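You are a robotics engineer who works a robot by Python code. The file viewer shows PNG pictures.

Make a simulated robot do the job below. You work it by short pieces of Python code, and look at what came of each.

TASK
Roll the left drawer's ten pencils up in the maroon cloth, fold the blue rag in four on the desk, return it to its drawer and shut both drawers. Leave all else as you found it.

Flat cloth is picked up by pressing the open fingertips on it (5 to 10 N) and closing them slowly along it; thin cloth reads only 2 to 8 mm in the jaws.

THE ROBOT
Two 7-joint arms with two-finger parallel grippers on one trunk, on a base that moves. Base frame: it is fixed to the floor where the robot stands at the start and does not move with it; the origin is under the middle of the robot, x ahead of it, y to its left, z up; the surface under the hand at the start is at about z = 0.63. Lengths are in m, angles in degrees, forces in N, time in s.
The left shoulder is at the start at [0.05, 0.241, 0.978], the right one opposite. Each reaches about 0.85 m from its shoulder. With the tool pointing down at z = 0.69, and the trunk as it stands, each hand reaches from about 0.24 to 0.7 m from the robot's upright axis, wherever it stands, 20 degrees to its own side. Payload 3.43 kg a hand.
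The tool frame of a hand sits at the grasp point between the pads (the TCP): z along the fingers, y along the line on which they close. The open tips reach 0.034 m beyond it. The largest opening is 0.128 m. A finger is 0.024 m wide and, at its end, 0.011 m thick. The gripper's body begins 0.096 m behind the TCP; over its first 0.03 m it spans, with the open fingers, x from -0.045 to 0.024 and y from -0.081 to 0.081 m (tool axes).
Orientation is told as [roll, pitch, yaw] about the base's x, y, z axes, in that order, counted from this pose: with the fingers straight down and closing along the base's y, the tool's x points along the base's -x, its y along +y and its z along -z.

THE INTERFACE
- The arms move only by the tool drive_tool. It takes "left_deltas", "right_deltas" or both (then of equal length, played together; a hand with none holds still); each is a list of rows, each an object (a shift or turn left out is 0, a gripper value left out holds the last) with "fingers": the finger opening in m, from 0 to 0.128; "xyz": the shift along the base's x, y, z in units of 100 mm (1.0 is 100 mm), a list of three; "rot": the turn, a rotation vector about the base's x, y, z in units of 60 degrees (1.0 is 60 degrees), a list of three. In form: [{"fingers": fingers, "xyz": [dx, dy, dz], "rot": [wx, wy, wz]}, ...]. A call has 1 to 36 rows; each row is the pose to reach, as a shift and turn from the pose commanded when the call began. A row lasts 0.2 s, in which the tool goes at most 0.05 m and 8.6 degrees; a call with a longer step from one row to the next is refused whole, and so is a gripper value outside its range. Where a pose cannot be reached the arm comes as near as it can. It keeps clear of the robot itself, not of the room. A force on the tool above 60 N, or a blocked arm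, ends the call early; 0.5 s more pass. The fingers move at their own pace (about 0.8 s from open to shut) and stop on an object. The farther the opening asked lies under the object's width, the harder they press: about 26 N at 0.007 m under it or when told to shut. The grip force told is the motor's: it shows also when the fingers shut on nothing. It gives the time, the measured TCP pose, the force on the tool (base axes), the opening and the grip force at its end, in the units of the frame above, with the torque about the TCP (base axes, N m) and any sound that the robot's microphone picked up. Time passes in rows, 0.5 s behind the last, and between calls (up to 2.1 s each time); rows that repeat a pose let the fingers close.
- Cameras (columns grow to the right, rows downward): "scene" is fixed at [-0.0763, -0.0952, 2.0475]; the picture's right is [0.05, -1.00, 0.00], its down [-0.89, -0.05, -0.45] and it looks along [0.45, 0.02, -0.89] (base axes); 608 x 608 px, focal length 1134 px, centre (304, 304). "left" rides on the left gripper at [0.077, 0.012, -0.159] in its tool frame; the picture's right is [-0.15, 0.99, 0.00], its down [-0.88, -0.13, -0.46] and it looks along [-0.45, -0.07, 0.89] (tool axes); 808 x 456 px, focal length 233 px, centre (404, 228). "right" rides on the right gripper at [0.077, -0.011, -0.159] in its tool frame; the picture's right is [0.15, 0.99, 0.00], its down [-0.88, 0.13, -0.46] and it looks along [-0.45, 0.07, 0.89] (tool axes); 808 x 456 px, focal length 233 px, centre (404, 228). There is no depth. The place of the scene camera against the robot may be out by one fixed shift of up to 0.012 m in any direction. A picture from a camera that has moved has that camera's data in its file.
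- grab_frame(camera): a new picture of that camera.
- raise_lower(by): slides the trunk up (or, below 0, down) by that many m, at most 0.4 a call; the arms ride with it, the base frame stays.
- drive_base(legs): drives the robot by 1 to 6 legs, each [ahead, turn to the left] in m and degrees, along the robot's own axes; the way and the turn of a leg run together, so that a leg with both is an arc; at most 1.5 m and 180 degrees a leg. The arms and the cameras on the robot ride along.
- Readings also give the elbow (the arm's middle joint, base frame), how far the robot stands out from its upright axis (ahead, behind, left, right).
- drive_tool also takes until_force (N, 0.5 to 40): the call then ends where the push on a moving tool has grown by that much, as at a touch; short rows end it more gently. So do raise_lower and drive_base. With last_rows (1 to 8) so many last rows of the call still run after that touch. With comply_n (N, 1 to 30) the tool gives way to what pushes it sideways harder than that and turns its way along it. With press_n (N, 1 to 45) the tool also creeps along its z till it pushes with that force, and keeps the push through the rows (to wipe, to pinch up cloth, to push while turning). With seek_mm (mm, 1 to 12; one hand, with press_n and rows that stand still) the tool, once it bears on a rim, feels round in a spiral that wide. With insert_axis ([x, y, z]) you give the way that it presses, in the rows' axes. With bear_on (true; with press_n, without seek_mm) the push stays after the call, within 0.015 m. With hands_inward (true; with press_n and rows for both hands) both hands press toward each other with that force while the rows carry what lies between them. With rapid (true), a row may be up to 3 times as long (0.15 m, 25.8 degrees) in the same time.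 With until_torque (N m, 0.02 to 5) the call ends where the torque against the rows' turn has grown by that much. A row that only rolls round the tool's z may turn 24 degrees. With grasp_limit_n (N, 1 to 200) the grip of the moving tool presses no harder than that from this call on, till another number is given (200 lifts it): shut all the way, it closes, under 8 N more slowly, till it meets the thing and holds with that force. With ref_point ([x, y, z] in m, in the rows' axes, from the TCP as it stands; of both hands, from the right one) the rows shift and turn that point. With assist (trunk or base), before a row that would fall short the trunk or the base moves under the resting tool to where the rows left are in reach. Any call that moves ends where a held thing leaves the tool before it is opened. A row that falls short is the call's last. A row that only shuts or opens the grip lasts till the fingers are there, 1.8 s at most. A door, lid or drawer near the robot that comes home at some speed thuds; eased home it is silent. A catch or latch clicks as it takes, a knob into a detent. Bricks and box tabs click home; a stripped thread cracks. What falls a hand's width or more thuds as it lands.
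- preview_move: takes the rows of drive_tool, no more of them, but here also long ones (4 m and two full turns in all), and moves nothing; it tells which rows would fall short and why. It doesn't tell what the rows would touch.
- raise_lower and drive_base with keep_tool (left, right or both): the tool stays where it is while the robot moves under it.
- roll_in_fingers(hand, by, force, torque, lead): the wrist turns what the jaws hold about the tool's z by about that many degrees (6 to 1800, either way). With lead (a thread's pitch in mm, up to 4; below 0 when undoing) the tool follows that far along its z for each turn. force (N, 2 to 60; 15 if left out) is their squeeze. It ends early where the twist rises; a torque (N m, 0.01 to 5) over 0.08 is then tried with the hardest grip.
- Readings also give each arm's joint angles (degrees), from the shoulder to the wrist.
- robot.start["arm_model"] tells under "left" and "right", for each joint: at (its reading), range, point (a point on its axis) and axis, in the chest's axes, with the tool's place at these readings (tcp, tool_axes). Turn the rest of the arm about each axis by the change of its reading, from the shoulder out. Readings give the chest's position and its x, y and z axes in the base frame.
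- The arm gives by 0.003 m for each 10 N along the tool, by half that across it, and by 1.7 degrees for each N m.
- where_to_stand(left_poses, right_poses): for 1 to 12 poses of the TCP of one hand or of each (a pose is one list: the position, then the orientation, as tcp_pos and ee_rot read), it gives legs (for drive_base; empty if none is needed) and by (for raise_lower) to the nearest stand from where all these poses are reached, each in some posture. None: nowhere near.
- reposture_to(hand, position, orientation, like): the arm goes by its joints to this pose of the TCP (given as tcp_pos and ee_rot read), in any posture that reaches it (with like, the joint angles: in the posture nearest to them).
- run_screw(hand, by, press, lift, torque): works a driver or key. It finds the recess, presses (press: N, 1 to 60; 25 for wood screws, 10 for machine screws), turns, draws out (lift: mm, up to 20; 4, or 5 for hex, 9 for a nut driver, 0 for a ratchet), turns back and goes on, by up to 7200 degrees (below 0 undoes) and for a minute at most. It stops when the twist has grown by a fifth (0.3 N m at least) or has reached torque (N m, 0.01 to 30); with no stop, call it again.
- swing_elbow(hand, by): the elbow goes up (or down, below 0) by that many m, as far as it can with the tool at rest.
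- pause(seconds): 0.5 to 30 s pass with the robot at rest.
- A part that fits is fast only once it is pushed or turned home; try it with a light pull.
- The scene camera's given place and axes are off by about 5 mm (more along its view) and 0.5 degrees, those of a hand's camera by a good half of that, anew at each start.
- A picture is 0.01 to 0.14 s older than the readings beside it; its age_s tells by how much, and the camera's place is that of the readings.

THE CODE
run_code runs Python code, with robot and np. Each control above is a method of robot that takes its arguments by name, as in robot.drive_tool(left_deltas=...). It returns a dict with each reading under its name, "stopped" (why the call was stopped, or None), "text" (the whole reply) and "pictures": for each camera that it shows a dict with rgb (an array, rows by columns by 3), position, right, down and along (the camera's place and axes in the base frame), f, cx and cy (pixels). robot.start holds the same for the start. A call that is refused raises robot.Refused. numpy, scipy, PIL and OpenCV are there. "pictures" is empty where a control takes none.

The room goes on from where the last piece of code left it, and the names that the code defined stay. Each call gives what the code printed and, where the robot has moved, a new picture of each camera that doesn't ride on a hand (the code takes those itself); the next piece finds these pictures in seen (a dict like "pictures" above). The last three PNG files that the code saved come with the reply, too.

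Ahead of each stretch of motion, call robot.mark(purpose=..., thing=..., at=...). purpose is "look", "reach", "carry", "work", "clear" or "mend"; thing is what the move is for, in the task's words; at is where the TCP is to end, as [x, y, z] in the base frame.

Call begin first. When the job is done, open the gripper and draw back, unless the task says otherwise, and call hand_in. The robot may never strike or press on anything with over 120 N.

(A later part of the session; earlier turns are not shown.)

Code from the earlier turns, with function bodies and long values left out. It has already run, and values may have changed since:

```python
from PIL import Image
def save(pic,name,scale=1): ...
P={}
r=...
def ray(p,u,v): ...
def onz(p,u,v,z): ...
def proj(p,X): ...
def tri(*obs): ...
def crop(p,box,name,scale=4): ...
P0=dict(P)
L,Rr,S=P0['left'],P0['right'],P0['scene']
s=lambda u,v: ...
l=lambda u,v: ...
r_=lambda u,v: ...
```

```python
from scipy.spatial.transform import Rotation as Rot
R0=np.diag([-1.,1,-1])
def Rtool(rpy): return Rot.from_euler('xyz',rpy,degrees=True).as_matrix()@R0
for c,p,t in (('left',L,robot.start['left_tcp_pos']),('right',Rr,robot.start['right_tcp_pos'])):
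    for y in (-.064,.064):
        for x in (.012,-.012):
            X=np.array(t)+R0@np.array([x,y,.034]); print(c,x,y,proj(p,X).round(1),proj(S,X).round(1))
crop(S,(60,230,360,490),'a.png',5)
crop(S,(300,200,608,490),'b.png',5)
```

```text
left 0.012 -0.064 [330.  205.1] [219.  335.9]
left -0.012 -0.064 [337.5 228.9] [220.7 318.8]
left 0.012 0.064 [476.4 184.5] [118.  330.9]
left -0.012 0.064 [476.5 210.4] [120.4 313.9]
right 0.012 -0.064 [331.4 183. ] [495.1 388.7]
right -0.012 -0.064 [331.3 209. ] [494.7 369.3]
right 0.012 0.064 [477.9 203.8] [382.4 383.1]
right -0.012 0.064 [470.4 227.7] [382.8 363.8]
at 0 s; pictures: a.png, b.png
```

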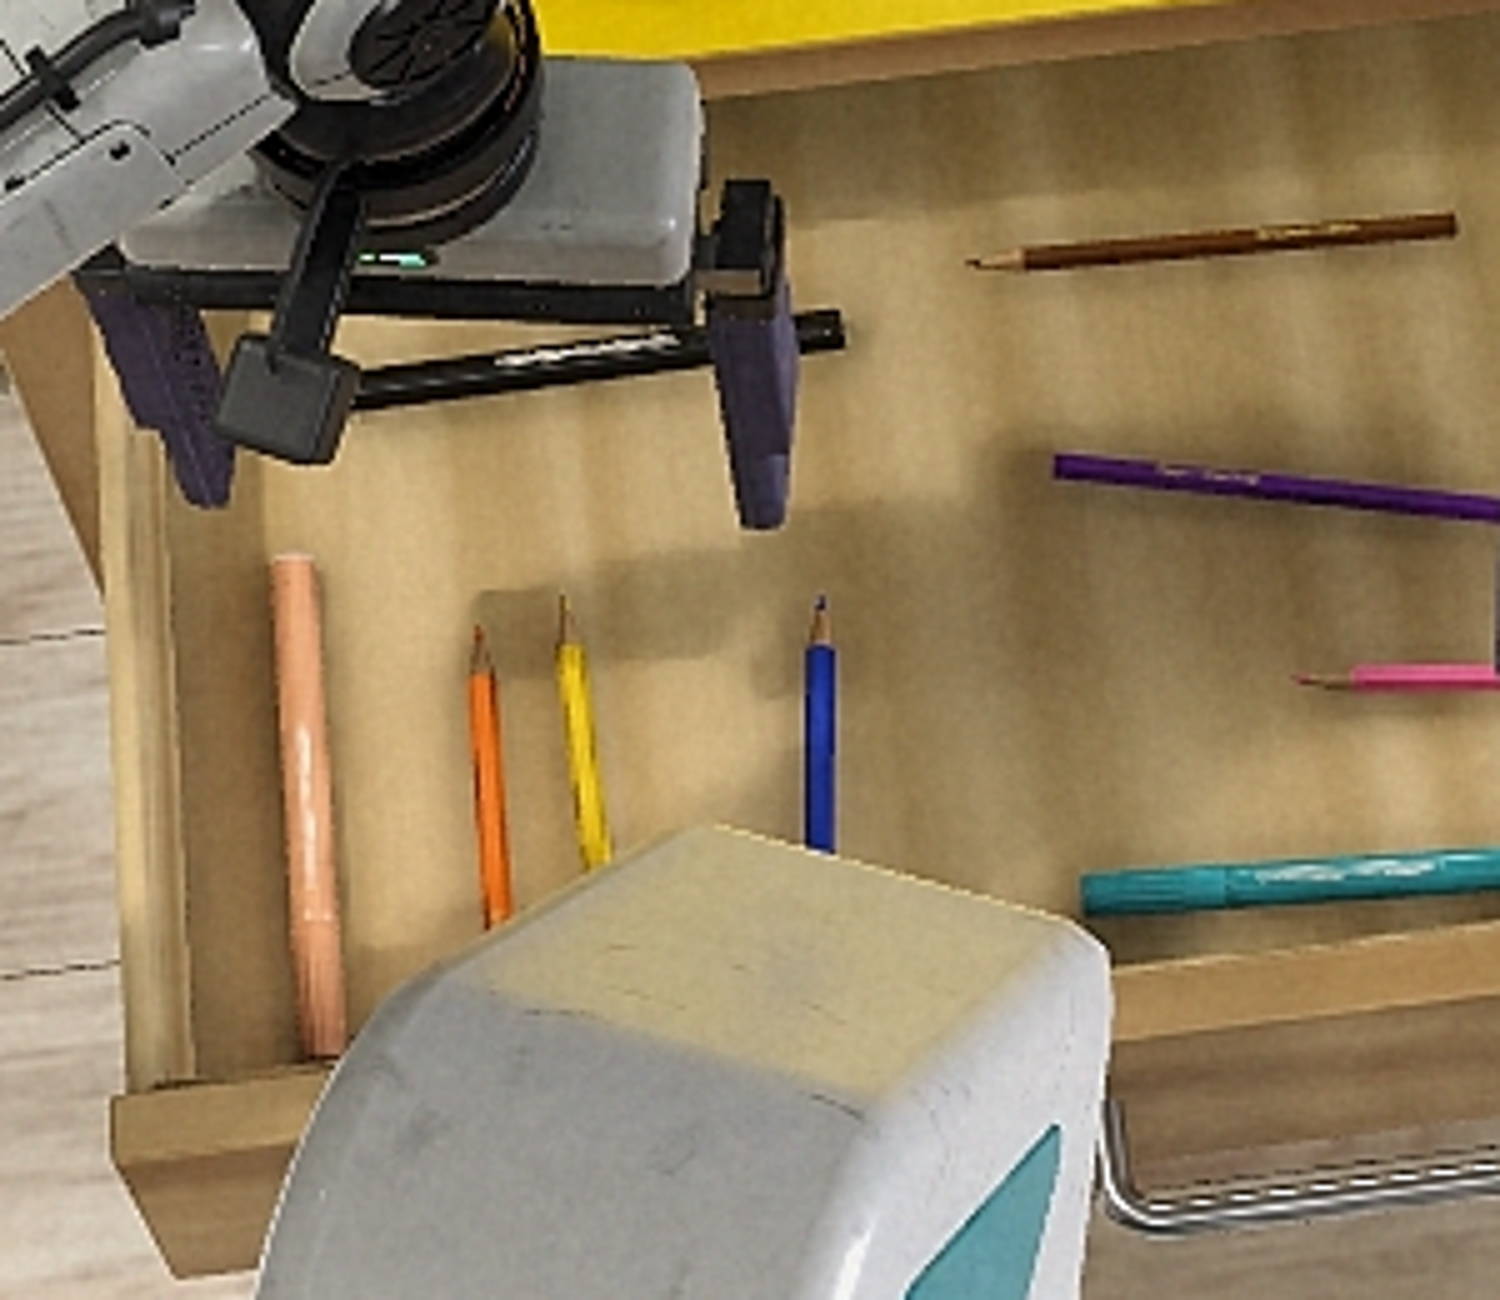

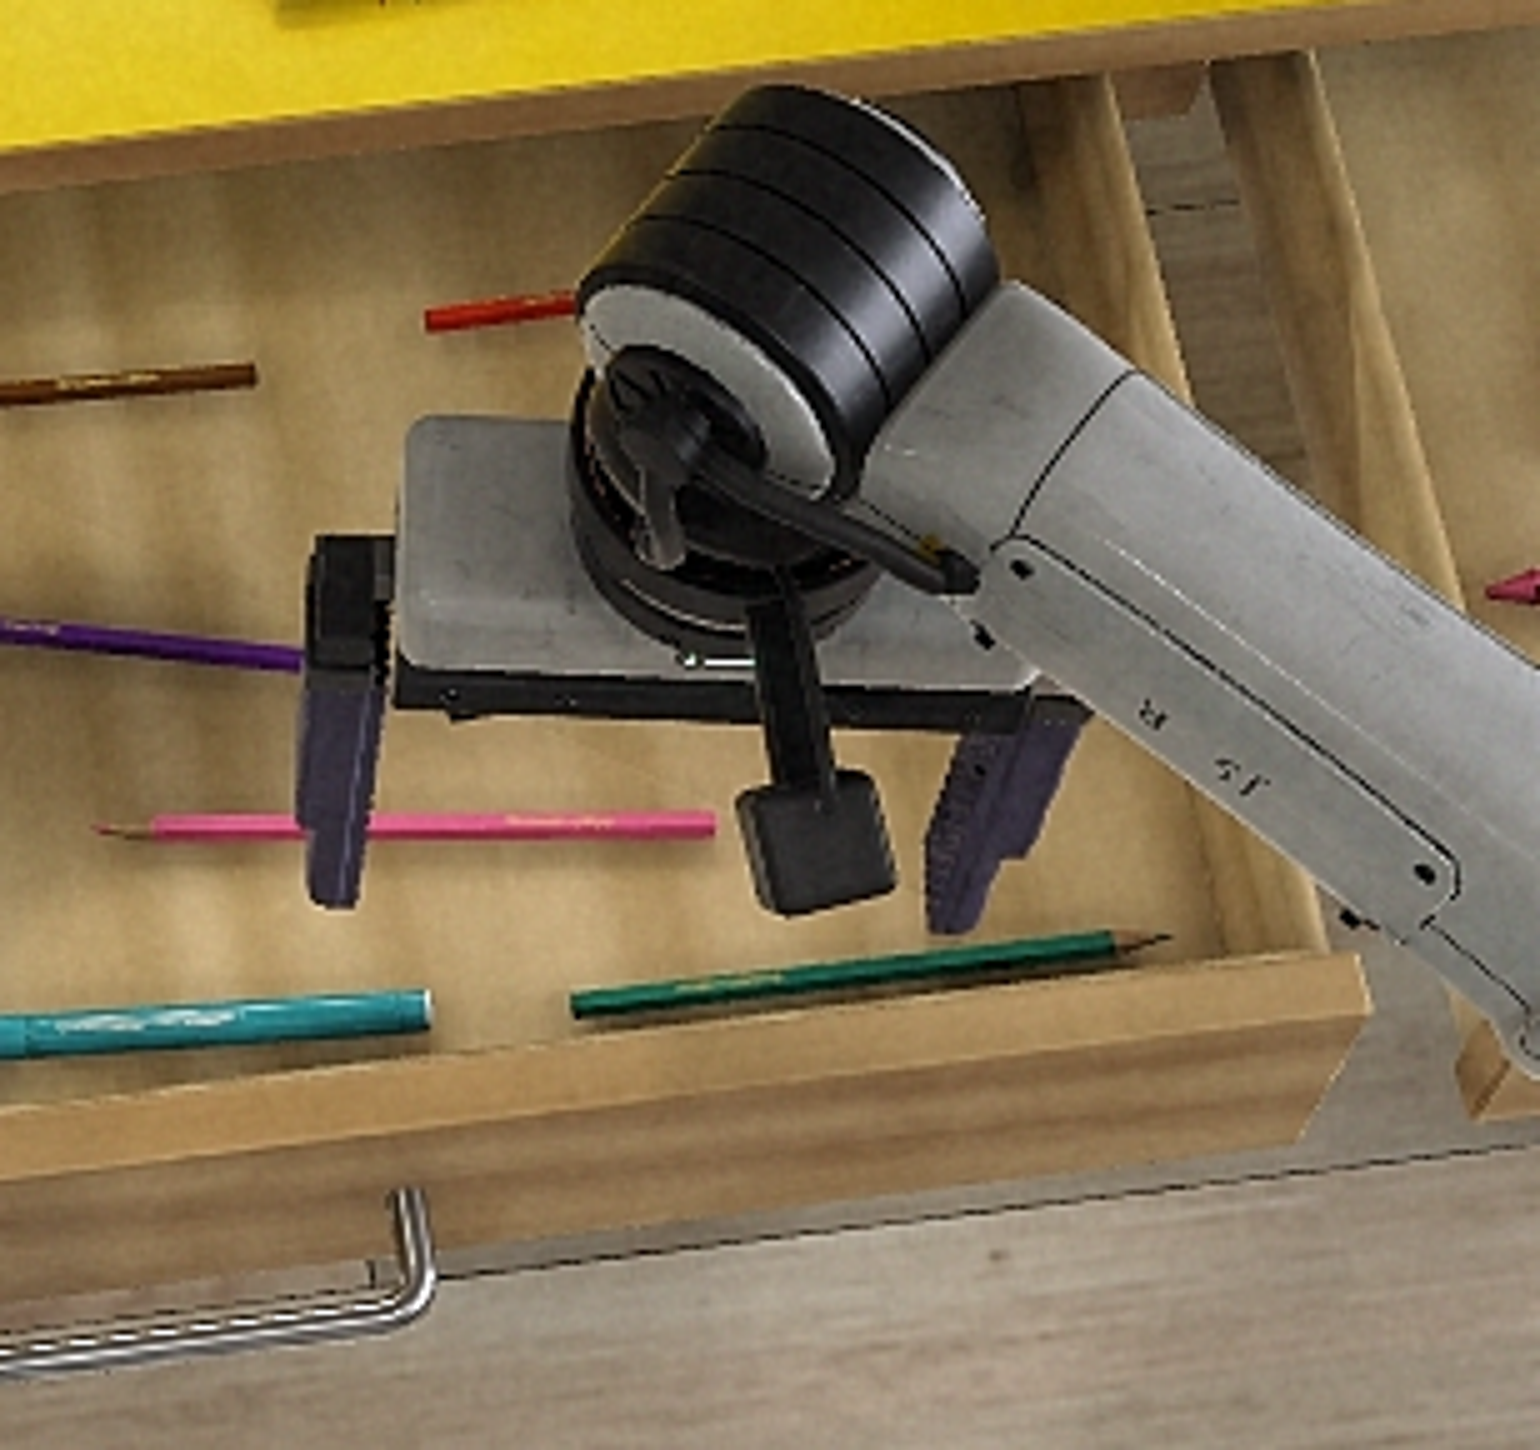

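```python
from scipy.optimize import least_squares
La=lambda u,v:('L',40+u/5,30+v/5);Lb=lambda u,v:('L',280+u/5,30+v/5);Rc=lambda u,v:('R',310+u/5,120+v/5)
Sa=lambda u,v:('S',60+u/5,230+v/5);Sb=lambda u,v:('S',300+u/5,200+v/5)
OBS={'dgreen_e':[La(566,757),Rc(439,366),Sb(572,1006)],'dgreen_t':[La(116,925),Sb(1170,937)],
'pink_t':[La(1097,848),Rc(757,522),Sb(92,830)],'pink_e':[La(555,954),Rc(322,488),Sb(715,824)],
'black_e':[La(846,1014),Rc(496,580)],'black_t':[La(486,1172),Rc(133,617)],
'lgreen_t':[La(918,1124),Rc(489,663)],'lgreen_e':[La(545,1299),Rc(101,717)],
'purple_t':[La(938,1039),Rc(553,614)],'purple_e':[Sa(1054,466)],
'red_t':[La(703,1418),Rc(146,832)],'red_e':[Rc(473,818),Sb(426,321)],
'brown_t':[Lb(338,1162),Rc(899,797),Sa(966,264)],'brown_e':[Rc(587,797),Sb(256,374)],
'blue_t':[Lb(358,850),Sa(822,595)],'blue_e':[Lb(165,280)],
'yellow_t':[Lb(599,800),Sa(563,594),Rc(1224,622)],'yellow_e':[Lb(366,205)],
'orange_t':[Lb(674,755),Sa(478,625),Rc(1288,604)],'orange_e':[Lb(495,157)]}
tl=np.array(robot.start['left_tcp_pos']);tr=np.array(robot.start['right_tcp_pos'])
def adj(p,d):
    # d: shift (3) and turn (3) in camera axes
    M=np.stack([p['right'],p['down'],p['along']],1); q=dict(p)
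    q['position']=p['position']+M@d[:3]; M2=M@Rot.from_rotvec(d[3:]).as_matrix()
    q['right'],q['down'],q['along']=M2.T; return q
names=list(OBS)
def res(x):
    C={'L':adj(L,x[:6]),'R':adj(Rr,x[6:12]),'S':adj(S,x[12:18])};z=x[18];hy,hx=x[19],x[20];o=[]
    for i,n in enumerate(names):
        X=np.r_[x[21+2*i:23+2*i],z]
        for c,u,v in OBS[n]: o+=list((proj(C[c],X)-[u,v])/0.5)
    F=[(tl,(hx,-hy),Lb(225,882)),(tl,(-hx,-hy),Lb(260,993)),(tl,(hx,hy),Lb(972,776)),(tl,(-hx,hy),Lb(970,900)),
       (tr,(hx,-hy),Rc(104,343)),(tr,(-hx,-hy),Rc(104,468)),(tr,(hx,hy),Rc(853,447)),(tr,(-hx,hy),Rc(820,557)),
       (tl,(hx,-hy-.0045),Sa(762,528)),(tl,(hx,hy+.0045),Sa(208,507)),(tr,(hx,hy+.0045),Sb(333,908)),(tr,(hx,-hy-.0045),Sb(950,932))]
    for t,(a,b),(c,u,v) in F: o+=list((proj(C[c],t+R0@[a,b,.034])-[u,v])/0.7)
    o+=list(x[:3]/.003)+list(x[3:6]/.005)+list(x[6:9]/.003)+list(x[9:12]/.005)+list(x[12:15]/.009)+list(x[15:18]/.009)+[(hy-.064)/.001,(hx-.012)/.001]
    return np.array(o)
x0=np.r_[np.zeros(18),.64,.064,.012,np.concatenate([onz({'L':L,'R':Rr,'S':S}[OBS[n][0][0]],*OBS[n][0][1:],.64)[:2] for n in names])]
sol=least_squares(res,x0);x=sol.x
print(np.sqrt(np.mean(sol.fun**2)),x[:21].round(4))
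cov=np.linalg.inv(sol.jac.T@sol.jac);print('sd z',cov[18,18]**.5,'sd xy',np.sqrt(np.diag(cov)[21:25]))
CAL={'left':x[:6],'right':x[6:12],'scene':x[12:18]}
PT={n:x[21+2*i:23+2*i] for i,n in enumerate(names)};ZP=x[18]
PEN={}
for n in ['blue','yellow','orange','purple','brown','pink','dgreen','black','lgreen','red']:
    t,e=PT[n+'_t'],PT[n+'_e'];d=t-e
    PEN[n]=dict(c=(t+e)/2,ang=np.degrees(np.arctan2(d[1],d[0])),len=np.linalg.norm(d),t=t,e=e)
    print(n,PEN[n]['c'].round(4),round(PEN[n]['ang'],1),round(PEN[n]['len'],4),t.round(3),e.round(3))
Lc,Rc_,Sc=adj(L,CAL['left']),adj(Rr,CAL['right']),adj(S,CAL['scene'])
s=lambda u,v:(Sc,u/2.5,v/2.5); l=lambda u,v:(Lc,u/2,v/2); r_=lambda u,v:(Rc_,u/2,v/2)
print('front R top outer corner',tri((Sc,300+1370/5,200+1012/5),r_(532,352)))
print('front L top outer corner',tri((Sc,60+112/5,230+1158/5),r_(1402,323)))
print('front L top inner corner',tri((Sc,60+112/5,230+1098/5),r_(1395,346)))
print('handle L',tri(s(722,1186),l(392,88),r_(1030,279)))
print('handle R',tri(s(957,1155),l(203,180),r_(868,283)))
print('desk FL corner',tri(l(1204,513),r_(1361,638)))
```

```text
0.4876420744581067 [ 2.200e-03  5.000e-04  2.000e-04  3.300e-03  5.400e-03 -2.000e-03
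 -1.000e-04 -2.700e-03  1.300e-03  8.300e-03 -4.900e-03  3.700e-03
  4.300e-03  2.300e-03  5.000e-03  1.100e-03  6.700e-03  5.800e-03
  6.349e-01  6.530e-02  1.130e-02]
sd z 0.0016612758998693043 sd xy [0.00098419 0.00082609 0.00127157 0.00125687]
blue [0.4944 0.0291] 4.1 0.1408 [0.565 0.034] [0.424 0.024]
yellow [0.4888 0.0886] 12.2 0.1476 [0.561 0.104] [0.417 0.073]
orange [0.4814 0.1147] 9.5 0.1405 [0.551 0.126] [0.412 0.103]
purple [ 0.6019 -0.0972] -93.7 0.1406 [ 0.597 -0.167] [ 0.606 -0.027]
brown [ 0.6779 -0.0671] 98.0 0.1386 [0.668 0.002] [ 0.688 -0.136]
pink [ 0.55   -0.1795] 93.0 0.17 [ 0.546 -0.095] [ 0.555 -0.264]
dgreen [ 0.514  -0.3052] -80.3 0.1621 [ 0.528 -0.385] [ 0.5   -0.225]
black [ 0.6042 -0.2637] -75.4 0.1494 [ 0.623 -0.336] [ 0.585 -0.191]
lgreen [ 0.6499 -0.2694] 107.0 0.1685 [ 0.625 -0.189] [ 0.675 -0.35 ]
red [ 0.721  -0.2564] -79.0 0.1484 [ 0.735 -0.329] [ 0.707 -0.184]
front R top outer corner (array([ 0.4763, -0.4193,  0.7114]), [0.0002, 0.0002])
front L top outer corner (array([0.3695, 0.189 , 0.7096]), [0.0008, 0.0008])
front L top inner corner (array([0.3842, 0.1905, 0.7132]), [0.0003, 0.0003])
handle L (array([ 0.3794, -0.0634,  0.6703]), [0.0009, 0.0006, 0.0008])
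handle R (array([ 0.4008, -0.1824,  0.6672]), [0.001, 0.0003, 0.001])
desk FL corner (array([0.6289, 0.3112, 0.7406]), [0.0008, 0.0008])
at 0 s; pictures: none, as the robot has not moved
```

```python
import cv2
from PIL import ImageDraw
def cal(p,c): return adj(p,CAL[c])
TH=np.radians(10.0); U=np.array([np.cos(TH),np.sin(TH),0]); V=np.array([-np.sin(TH),np.cos(TH),0])
def W(u,v,z): return U*u+V*v+np.array([0,0,z])
def D(X): X=np.asarray(X,float); return np.array([X@U,X@V,X[2]])
def ortho(p,z,ur,vr,name=None,ppm=1500,grid=.05):
    us=np.arange(ur[1],ur[0],-1/ppm); vs=np.arange(vr[1],vr[0],-1/ppm)
    uu,vv=np.meshgrid(us,vs,indexing='ij'); X=uu[...,None]*U+vv[...,None]*V+[0,0,z]
    q=proj(p,X)-.5; q[((X-p['position'])@p['along'])<0.01]=-10
    im=cv2.remap(p['rgb'],q[...,0].astype('f4'),q[...,1].astype('f4'),cv2.INTER_CUBIC)
    im=Image.fromarray(im); d=ImageDraw.Draw(im,'RGBA')
    if grid:
        for u in np.arange(np.ceil(ur[0]/grid)*grid,ur[1],grid):
            y=(ur[1]-u)*ppm; d.line([(0,y),(im.width,y)],fill=(0,255,255,90)); d.text((2,y),'%.2f'%u,fill=(255,255,255),font_size=16,stroke_width=1,stroke_fill=(0,0,0))
        for v in np.arange(np.ceil(vr[0]/grid)*grid,vr[1],grid):
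            xx=(vr[1]-v)*ppm; d.line([(xx,0),(xx,im.height)],fill=(0,255,255,90)); d.text((xx+2,2),'%.2f'%v,fill=(255,255,255),font_size=16,stroke_width=1,stroke_fill=(0,0,0))
    if name: im.save(name)
    return im
ortho(Sc,.74,(.6,1.15),(-.75,.25),'a.png')
ortho(Rc_,.635,(.3,.9),(-1.3,.2),'b.png',ppm=1100)
ortho(Rc_,.74,(.55,1.1),(-1.3,-.4),'c.png',ppm=1500)
for n in PEN: print(n,D(np.r_[PEN[n]['c'],ZP]).round(4),round(PEN[n]['ang']-10,1))
print(D([ 0.4763, -0.4193,  0.7114]),D([0.3695, 0.189 , 0.7096]),D([0.6289, 0.3112, 0.7406]),D([ 0.3794, -0.0634,  0.6703]),D([ 0.4008, -0.1824,  0.6672]))
```

```text
blue [ 0.492  -0.0572  0.6349] -5.9
yellow [0.4968 0.0023 0.6349] 2.2
orange [0.494  0.0294 0.6349] -0.5
purple [ 0.5758 -0.2002  0.6349] -103.7
brown [ 0.656  -0.1838  0.6349] 88.0
pink [ 0.5105 -0.2723  0.6349] 83.0
dgreen [ 0.4532 -0.3899  0.6349] -90.3
black [ 0.5492 -0.3647  0.6349] -85.4
lgreen [ 0.5932 -0.3782  0.6349] 97.0
red [ 0.6656 -0.3777  0.6349] -89.0
[ 0.39625325 -0.49563852  0.7114    ] [0.39670597 0.12196566 0.7096    ] [0.67338491 0.19726483 0.7406    ] [ 0.36262677 -0.12831893  0.6703    ] [ 0.36303752 -0.24922712  0.6672    ]
at 0 s; pictures: a.png, b.png, c.png
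```

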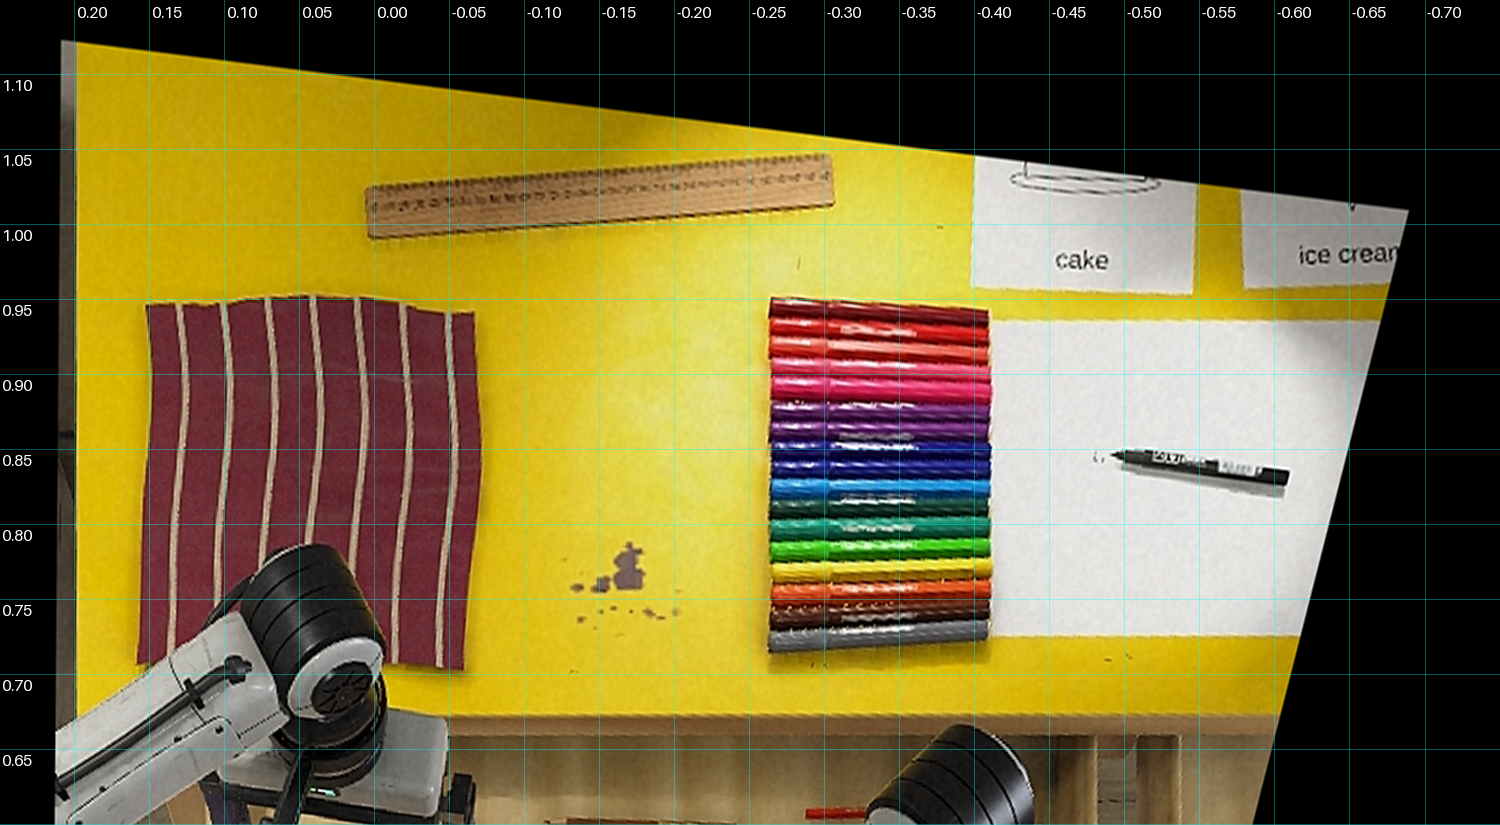

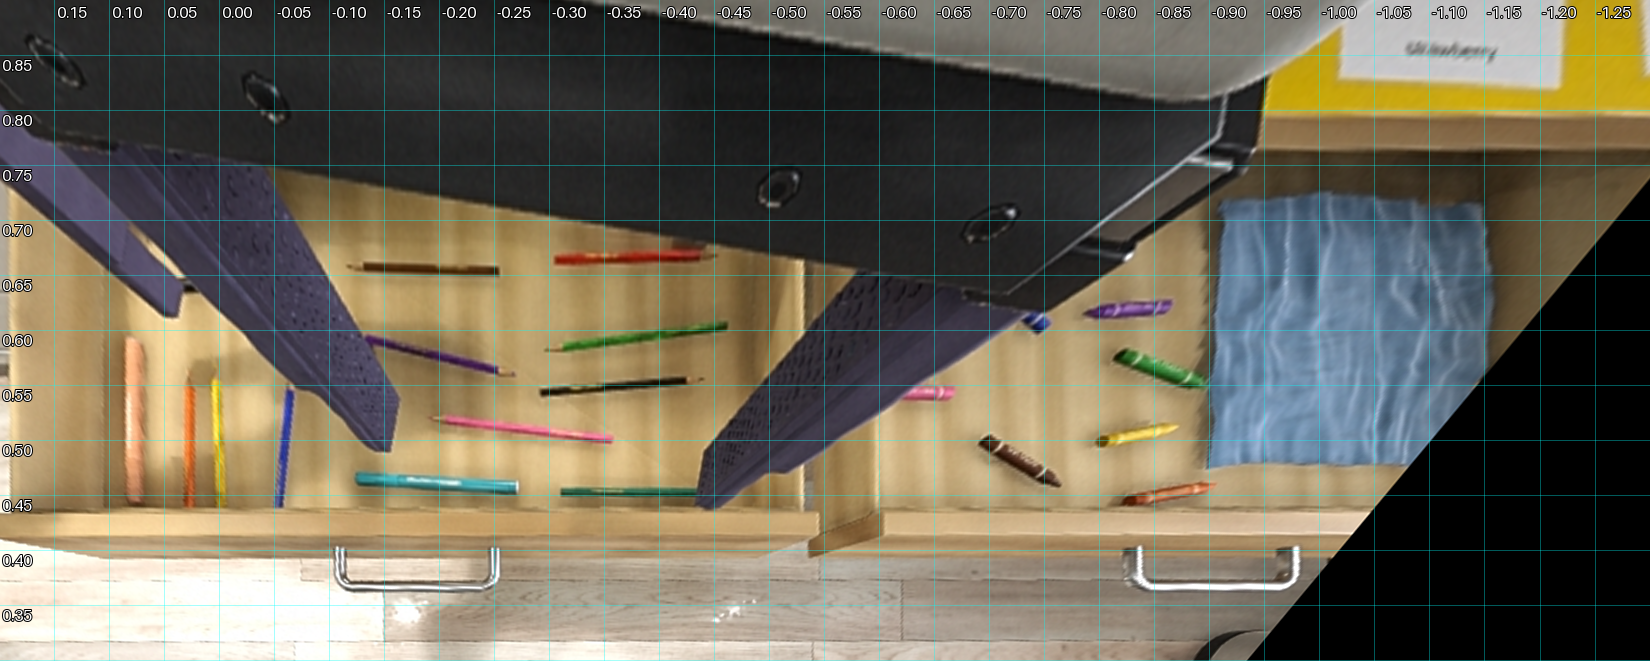

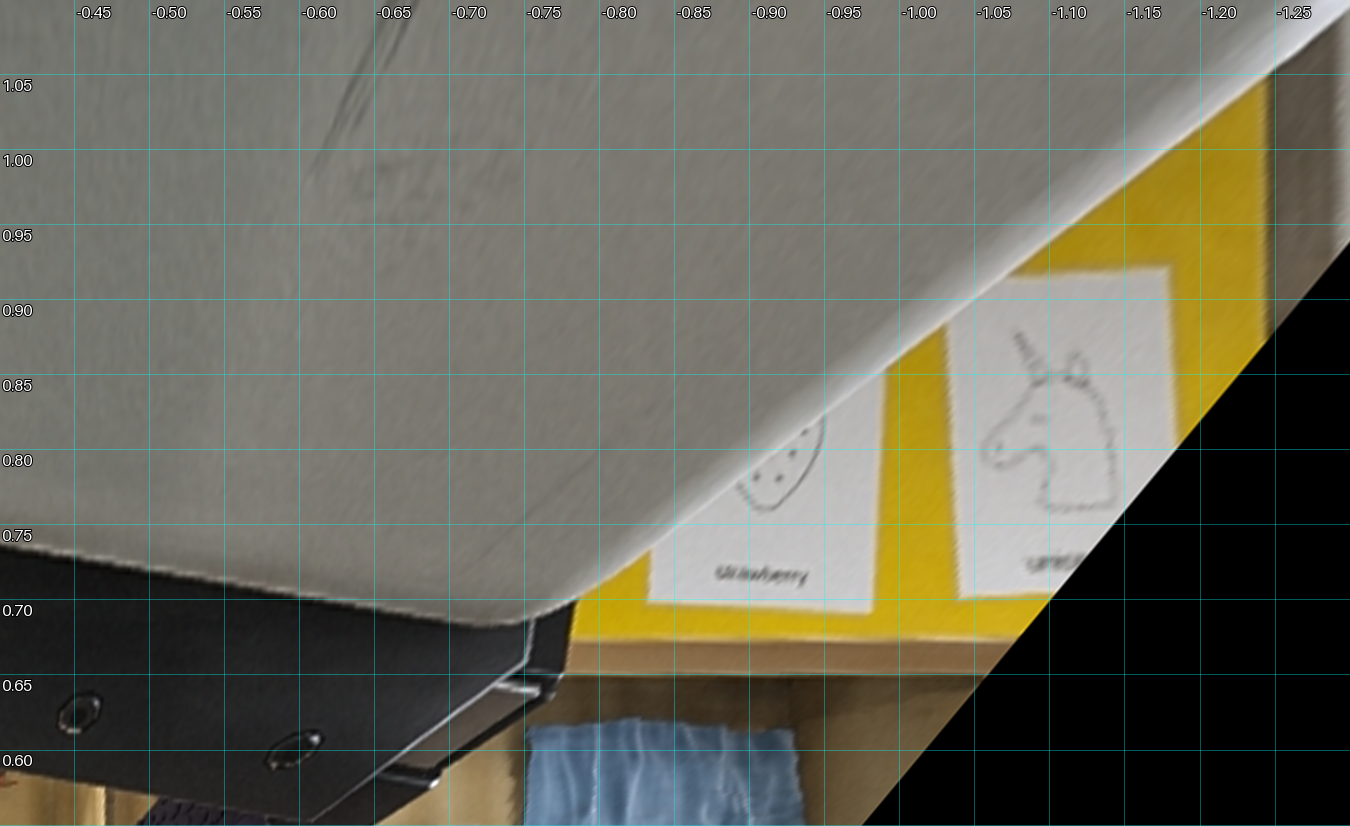

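```python
for z in (0.05,0.1,0.15,0.2):
    print(z,[onz(*r_(*q),z).round(3) for q in ((915,92),(1150,128),(1075,110),(870,78),(60,240))])
crop(Rr,(380,0,808,120),'a.png',4)
print('legs',onz(*r_(1410,45),0),onz(*r_(75,90),0))
print(D(onz(*r_(1410,45),0)),D(onz(*r_(75,90),0)))
def pose(u,v,z,r=0,p=0,y=0): return list(W(u,v,z).round(4))+[r,p,y+10]
for nm,kw in {'left, pencils along u':dict(left_poses=[pose(.826,0,.78),pose(.494,.03,.667)]),
 'left, all':dict(left_poses=[pose(.826,0,.78),pose(.494,.03,.667),pose(.665,-.378,.667,0,0,-90),pose(.453,-.39,.667,0,0,-90)]),
 'both':dict(left_poses=[pose(.826,0,.78),pose(.494,.03,.667)],right_poses=[pose(.826,0,.78),pose(.665,-.378,.667,0,0,90),pose(.453,-.39,.667,0,0,-90)]),
 'both near':dict(left_poses=[pose(.77,.045,.78,0,0,-90),pose(.494,.03,.667)],right_poses=[pose(.77,.045,.78,0,0,90),pose(.665,-.378,.667,0,0,90),pose(.453,-.39,.667,0,0,-90)])}.items():
    print(nm,robot.where_to_stand(**kw)['text'])
```

```text
0.05 [array([ 0.142, -0.082,  0.05 ]), array([0.134, 0.341, 0.05 ]), array([0.128, 0.2  , 0.05 ]), array([ 0.134, -0.162,  0.05 ]), array([ 0.602, -1.671,  0.05 ])]
0.1 [array([ 0.153, -0.089,  0.1  ]), array([0.145, 0.312, 0.1  ]), array([0.14 , 0.178, 0.1  ]), array([ 0.146, -0.166,  0.1  ]), array([ 0.59 , -1.599,  0.1  ])]
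0.15 [array([ 0.165, -0.097,  0.15 ]), array([0.157, 0.283, 0.15 ]), array([0.151, 0.156, 0.15 ]), array([ 0.157, -0.169,  0.15 ]), array([ 0.578, -1.527,  0.15 ])]
0.2 [array([ 0.176, -0.105,  0.2  ]), array([0.168, 0.254, 0.2  ]), array([0.163, 0.134, 0.2  ]), array([ 0.169, -0.173,  0.2  ]), array([ 0.566, -1.455,  0.2  ])]
legs [-0.0537579   0.76000316  0.        ] [ 0.34158021 -1.57547131  0.        ]
[0.07903197 0.75779197 0.        ] [ 0.06281311 -1.61085115  0.        ]
left, pencils along u legs: [[0.0, -18.4], [0.2372, 0.0], [0.0, 3.4]]
by: 0.1
left, all legs: [[0.0, -26.6], [0.1677, 0.0], [0.0, -33.4]]
by: 0.1
both legs: None
by: None
both near legs: [[0.0, 33.7], [0.2704, 0.0], [0.0, -33.7]]
by: 0.0
at 0 s; pictures: scene, a.png
```

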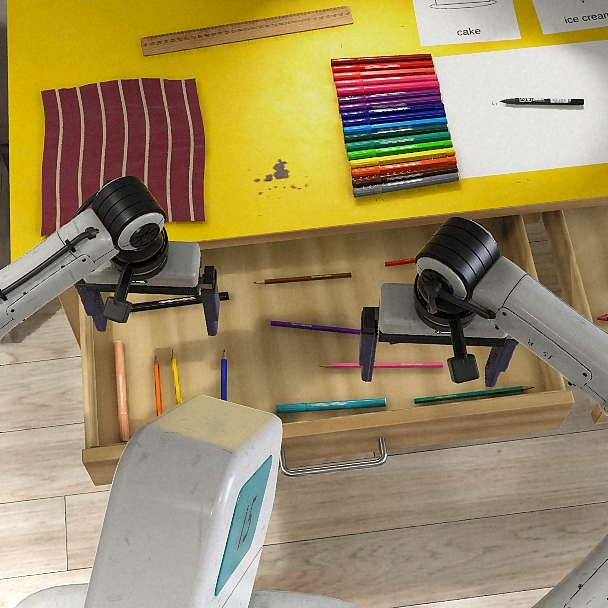

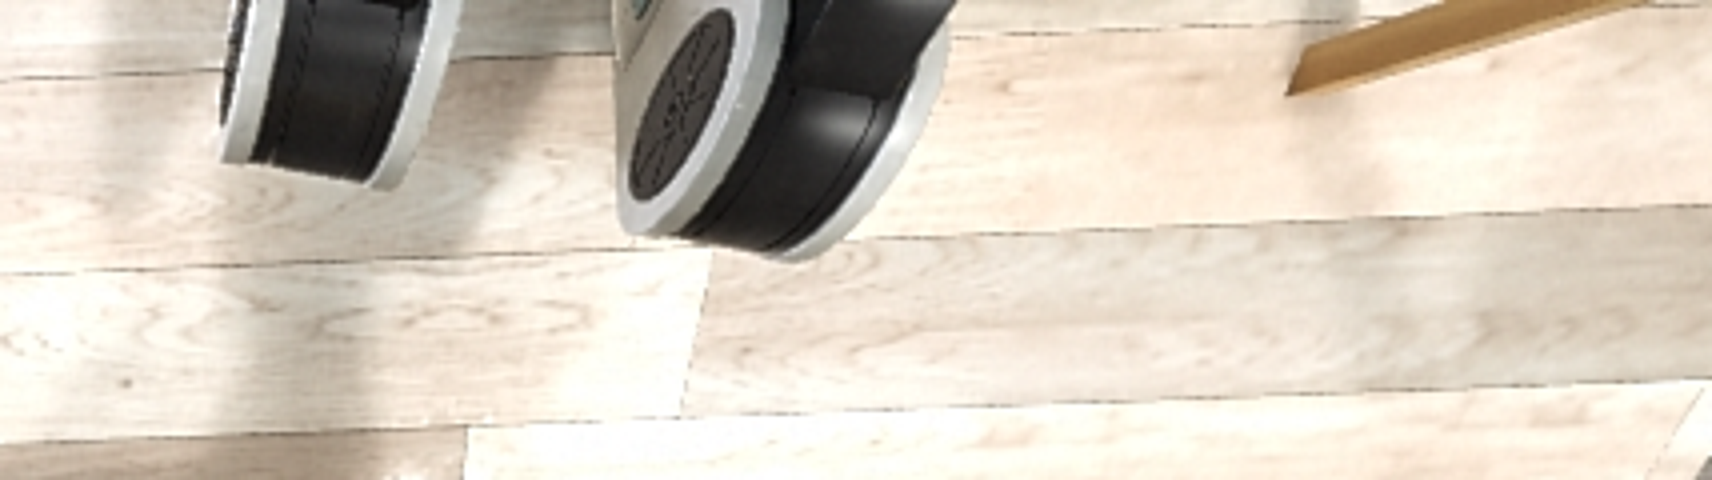

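```python
from scipy.spatial.transform import Slerp
from scipy.ndimage import gaussian_filter1d
ST=dict(robot.start)
def upd(r):
    for k,v in r.items():
        if k!='pictures': ST[k]=v
    return r
def cur(h): return np.array(ST[h+'_tcp_pos'],float),Rot.from_euler('xyz',ST[h+'_ee_rot'],degrees=True)
def ori(yaw=0,fwd=0,left=0):
    # desk axes: yaw about z, then tips leading toward +u by fwd, toward +v by left
    return Rot.from_rotvec(U*np.radians(left))*Rot.from_rotvec(-V*np.radians(fwd))*Rot.from_euler('z',yaw+10,degrees=True)
def zax(R): return R.apply([0,0,-1.])
def tipto(tip,R): return np.asarray(tip)-0.034*zax(R)
def tipof(h):
    p,R=cur(h); return p+0.034*zax(R)
def path(h,wps,step=.04,rstep=7.5,n=None,round_=.012,start=None,ease=True):
    p0,Rs=start if start else cur(h); f0=ST[h+'_width']
    Ps=[p0]+[np.asarray(w[0],float) for w in wps]; Rl=[Rs]+[w[1] for w in wps]
    Fs=[None]+[w[2] if len(w)>2 else None for w in wps]
    seg=[max(np.linalg.norm(Ps[i+1]-Ps[i])/(wps[i][3] if len(wps[i])>3 else step),np.degrees((Rl[i+1]*Rl[i].inv()).magnitude())/rstep,1e-3) for i in range(len(wps))]
    T=np.r_[0,np.cumsum(seg)]; tt=np.linspace(0,T[-1],600)
    Pd=np.stack([np.interp(tt,T,np.array(Ps)[:,k]) for k in range(3)],1)
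    if len(wps)>1 and round_:
        sg=round_/step/(T[-1]/600); m=int(min(4*sg,598))+1
        ext=np.r_[2*Pd[0]-Pd[m:0:-1],Pd,2*Pd[-1]-Pd[-2:-m-2:-1]]
        Pd=gaussian_filter1d(ext,sg,axis=0,mode='nearest')[m:-m]
    sl=Slerp(T,Rot.concatenate(Rl))
    N=n or int(np.ceil(T[-1]))+(2 if ease else 0)
    w=np.ones(N)
    if ease and N>=4: w[0]=.5;w[-1]=.35;w[-2]=.75
    ts=np.minimum(np.cumsum(w)/w.sum()*T[-1],T[-1]); rows=[]
    for t in ts:
        p=np.array([np.interp(t,tt,Pd[:,k]) for k in range(3)]); R=sl([t])[0]
        row={'xyz':((p-p0)*10).round(5).tolist(),'rot':(np.degrees((R*Rs.inv()).as_rotvec())/60).round(5).tolist()}
        i=min(np.searchsorted(T,t-1e-9),len(T)-1)
        if Fs[i] is not None: row['fingers']=float(Fs[i])
        rows.append(row)
    return rows
def mk(left=None,right=None,**k):
    rows={h:path(h,w,**k) for h,w in (('left',left),('right',right)) if w}
    N=max(len(r) for r in rows.values())
    k2=dict(k);k2['n']=N
    return {h+'_deltas':path(h,w,**k2) for h,w in (('left',left),('right',right)) if w}
def show(r=None,hs=('left','right')):
    if r is not None and r.get('stopped'): print('STOPPED:',r['stopped'])
    for h in hs:
        print(h,'tip(uvz)',D(tipof(h)).round(4),'rot',ST[h+'_ee_rot'],'F',ST[h+'_wrist_force'],'w',ST[h+'_width'],'g',ST[h+'_grasp_force'],'elbow',ST[h+'_elbow'],'q',ST[h+'_joint angles'])
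    if r is not None:
        ex=[t for t in r['text'].split('\n') if not t.startswith(('left_','right_','time_s','trunk travel','robot x','stands out','chest '))]
        print(ex,'t',ST['time_s'],'base',ST['robot x, y, heading'],'chest z',ST['chest position'][2])
def go(left=None,right=None,opts={},quiet=False,**k):
    d=mk(left,right,**k); r=upd(robot.drive_tool(**d,**opts))
    if not quiet or r.get('stopped'): show(r,[h for h,w in (('left',left),('right',right)) if w])
    return r
def pre(left=None,right=None,**k):
    d=mk(left,right,**k); print(len(list(d.values())[0]),'rows:',robot.preview_move(**d)['text'])
def look(c,name=None,scale=2):
    p=cal(robot.grab_frame(camera=c)['pictures'][c],c)
    if name: save(p,name,scale)
    return p
ZF=ZP-.0037
for n in PEN:
    PEN[n]['uv']=D(np.r_[PEN[n]['c'],0])[:2]; a=PEN[n]['ang']-10
    PEN[n]['yaw']=(a+135)%180-135
    print(n,PEN[n]['uv'].round(3),round(PEN[n]['yaw'],1))
Rl=ori(PEN['blue']['yaw']);Rr_=ori(PEN['pink']['yaw'])
pre(left=[(tipto(W(*PEN['blue']['uv'],.70),Rl),Rl,.03)])
pre(right=[(tipto(W(*PEN['pink']['uv'],.76),Rr_),Rr_,.03)])
```

```text
blue [ 0.492 -0.057] -5.9
yellow [0.497 0.002] 2.2
orange [0.494 0.029] -0.5
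purple [ 0.576 -0.2  ] -103.7
brown [ 0.656 -0.184] -92.0
pink [ 0.51  -0.272] -97.0
dgreen [ 0.453 -0.39 ] -90.3
black [ 0.549 -0.365] -85.4
lgreen [ 0.593 -0.378] -83.0
red [ 0.666 -0.378] -89.0
5 rows: every row is in reach
14 rows: every row is in reach
at 0 s; pictures: scene
```

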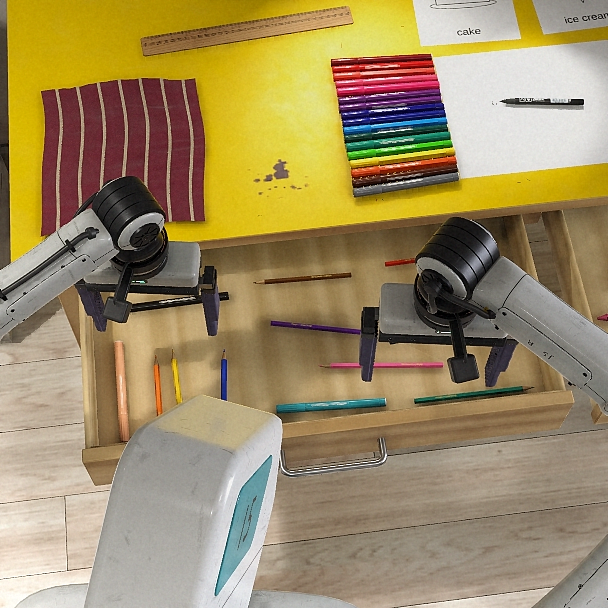

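```python
Rl=ori(PEN['orange']['yaw']);Rr_=ori(PEN['pink']['yaw'])
tl_=W(.488,PEN['orange']['uv'][1]+.002,.70); tr_=W(*PEN['pink']['uv'],.76)
robot.mark(purpose='reach',thing='orange and pink pencils',at=tipto(tr_,Rr_).tolist())
r=go(left=[(tipto(tl_,Rl),Rl,.022)],right=[(tipto(tr_,Rr_),Rr_,.028)])
pl=look('left','l.png');pr=look('right','r.png')
print(ST['stands out'])
```

```text
left tip(uvz) [0.4882 0.032  0.6995] rot [0.1, 0.0, 9.3] F [0.9, 0.3, 2.9] w 0.0224 g 0.1 elbow [0.326, 0.374, 0.928] q [78.7, 28.9, -76.6, 94.6, 80.7, -98.6, 73.1]
right tip(uvz) [ 0.5104 -0.2725  0.7594] rot [-0.1, -0.2, -86.9] F [-2.6, -1.0, 0.1] w 0.028 g 0.1 elbow [0.321, -0.372, 1.055] q [107.2, 28.3, -108.9, 75.5, -72.8, 84.1, -49.4]
["left joints allow a turn about the tool's z of: [240.0, -100.0]", "right joints allow a turn about the tool's z of: [230.0, -120.0]"] t 3.3 base [-0.0007, -0.0006, 0.0] chest z 0.9782
[0.62, 0.28, 0.44, 0.44]
at 3 s; pictures: scene, l.png, r.png
```

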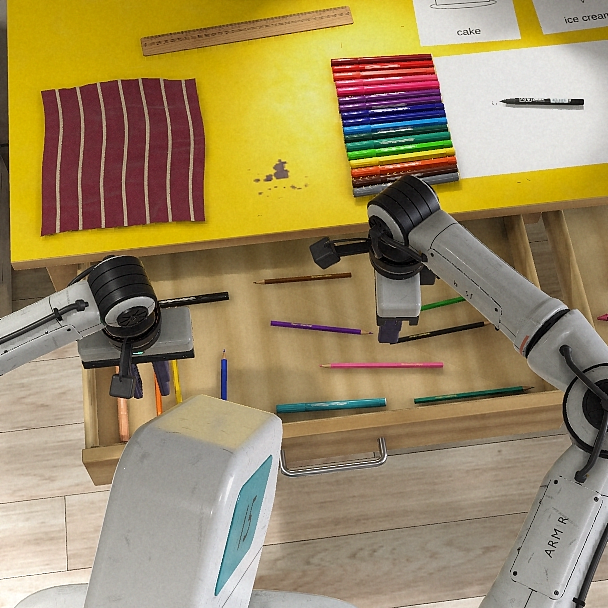

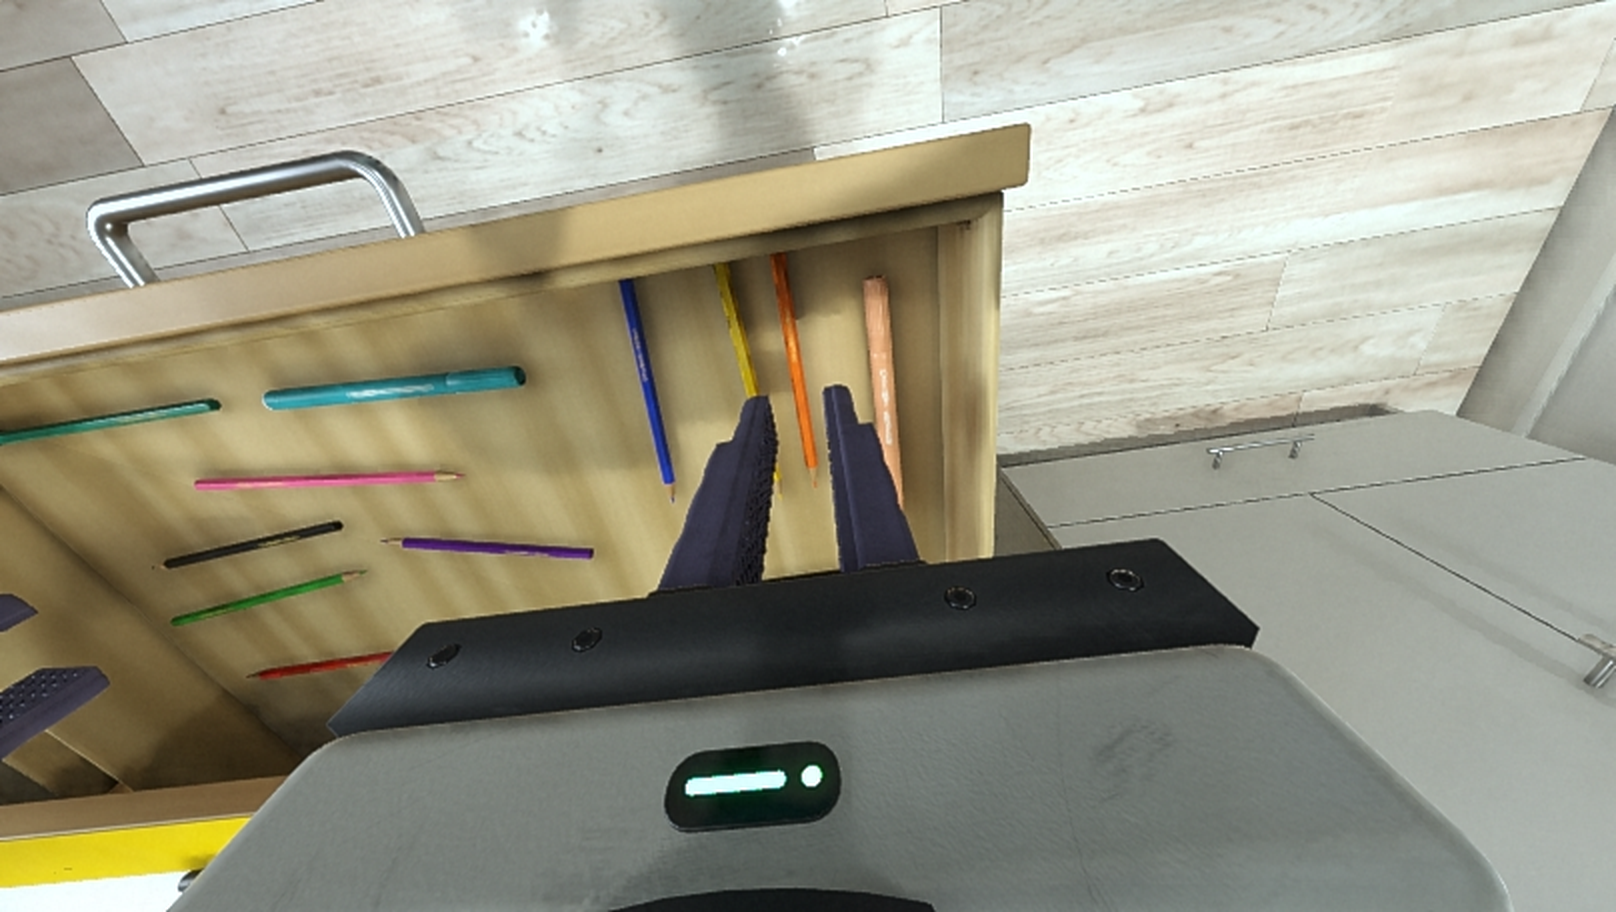

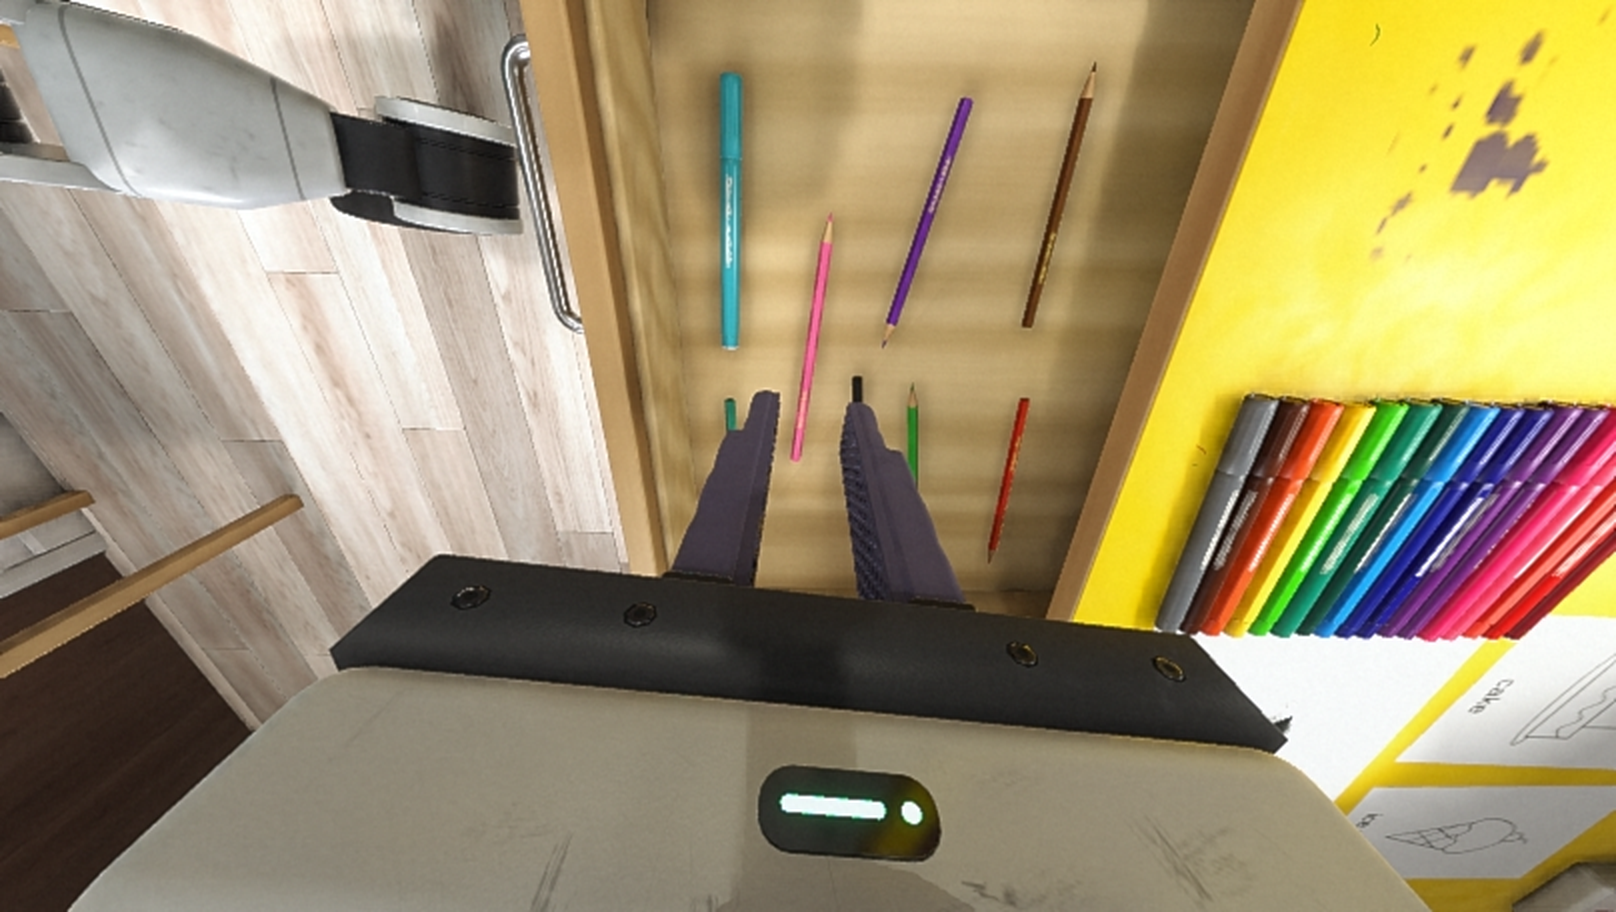

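```python
pr1,pl1=pr,pl
print('knee',tri((Rc_,457.5,38),(pr1,255/1,92)))
print('knee2',tri((Rc_,437,40),(pr1,260,116)))
def ony(p,u,v,y):
    o,d=ray(p,u,v); return o+d*(y-o[1])/d[1]
for y in (-.08,-.12,-.15,-.18):
    print(y,[ony(pr1,a/2,b/2,y).round(2).tolist() for a,b in ((100,10),(60,100),(120,190),(240,205),(280,80),(335,150),(520,190))])
print('chair legs',[D(onz(pr1,a/2,b/2,0)).round(2) for a,b in ((297,501),(88,497),(105,548),(250,725))])
def over(p,pts,name,scale=2,box=None):
    im=Image.fromarray(p['rgb']); box=box or (0,0,im.width,im.height); im=im.crop(box); im=im.resize((im.width*scale,im.height*scale),Image.BICUBIC); d=ImageDraw.Draw(im)
    for X in pts:
        q=(proj(p,X)-box[:2])*scale; d.line([q[0]-6,q[1],q[0]+6,q[1]],fill=(255,0,0));d.line([q[0],q[1]-6,q[0],q[1]+6],fill=(255,0,0))
    im.save(name)
pts=[np.r_[v,ZP] for v in PT.values()]
over(pr1,pts,'a.png',5,(320,20,600,310));over(pl1,pts,'b.png',4,(60,100,480,360))
ortho(look('scene'),.743,(.65,1.0),(-.3,.22),'c.png',ppm=3000)
```

```text
knee (array([ 0.1918, -0.1299,  0.3376]), [0.0008, 0.0008])
knee2 (array([ 0.2041, -0.1782,  0.3459]), [0.0002, 0.0002])
-0.08 [[0.2, -0.08, 0.67], [0.94, -0.08, 1.26], [0.67, -0.08, 1.06], [0.66, -0.08, 1.07], [-0.03, -0.08, 0.35], [0.87, -0.08, 1.34], [0.75, -0.08, 1.34]]
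-0.12 [[0.83, -0.12, 1.19], [0.18, -0.12, 0.68], [0.42, -0.12, 0.86], [0.43, -0.12, 0.85], [1.03, -0.12, 1.48], [0.24, -0.12, 0.6], [0.35, -0.12, 0.6]]
-0.15 [[1.3, -0.15, 1.59], [-0.4, -0.15, 0.24], [0.22, -0.15, 0.71], [0.25, -0.15, 0.68], [1.82, -0.15, 2.33], [-0.24, -0.15, 0.05], [0.05, -0.15, 0.05]]
-0.18 [[1.76, -0.18, 1.98], [-0.97, -0.18, -0.19], [0.03, -0.18, 0.56], [0.08, -0.18, 0.52], [2.62, -0.18, 3.18], [-0.72, -0.18, -0.5], [-0.25, -0.18, -0.5]]
chair legs [array([-0.71, -0.82,  0.  ]), array([-1.21, -0.82,  0.  ]), array([-1.27, -0.97,  0.  ]), array([-1.27, -1.69,  0.  ])]
at 3 s; pictures: a.png, b.png, c.png
```

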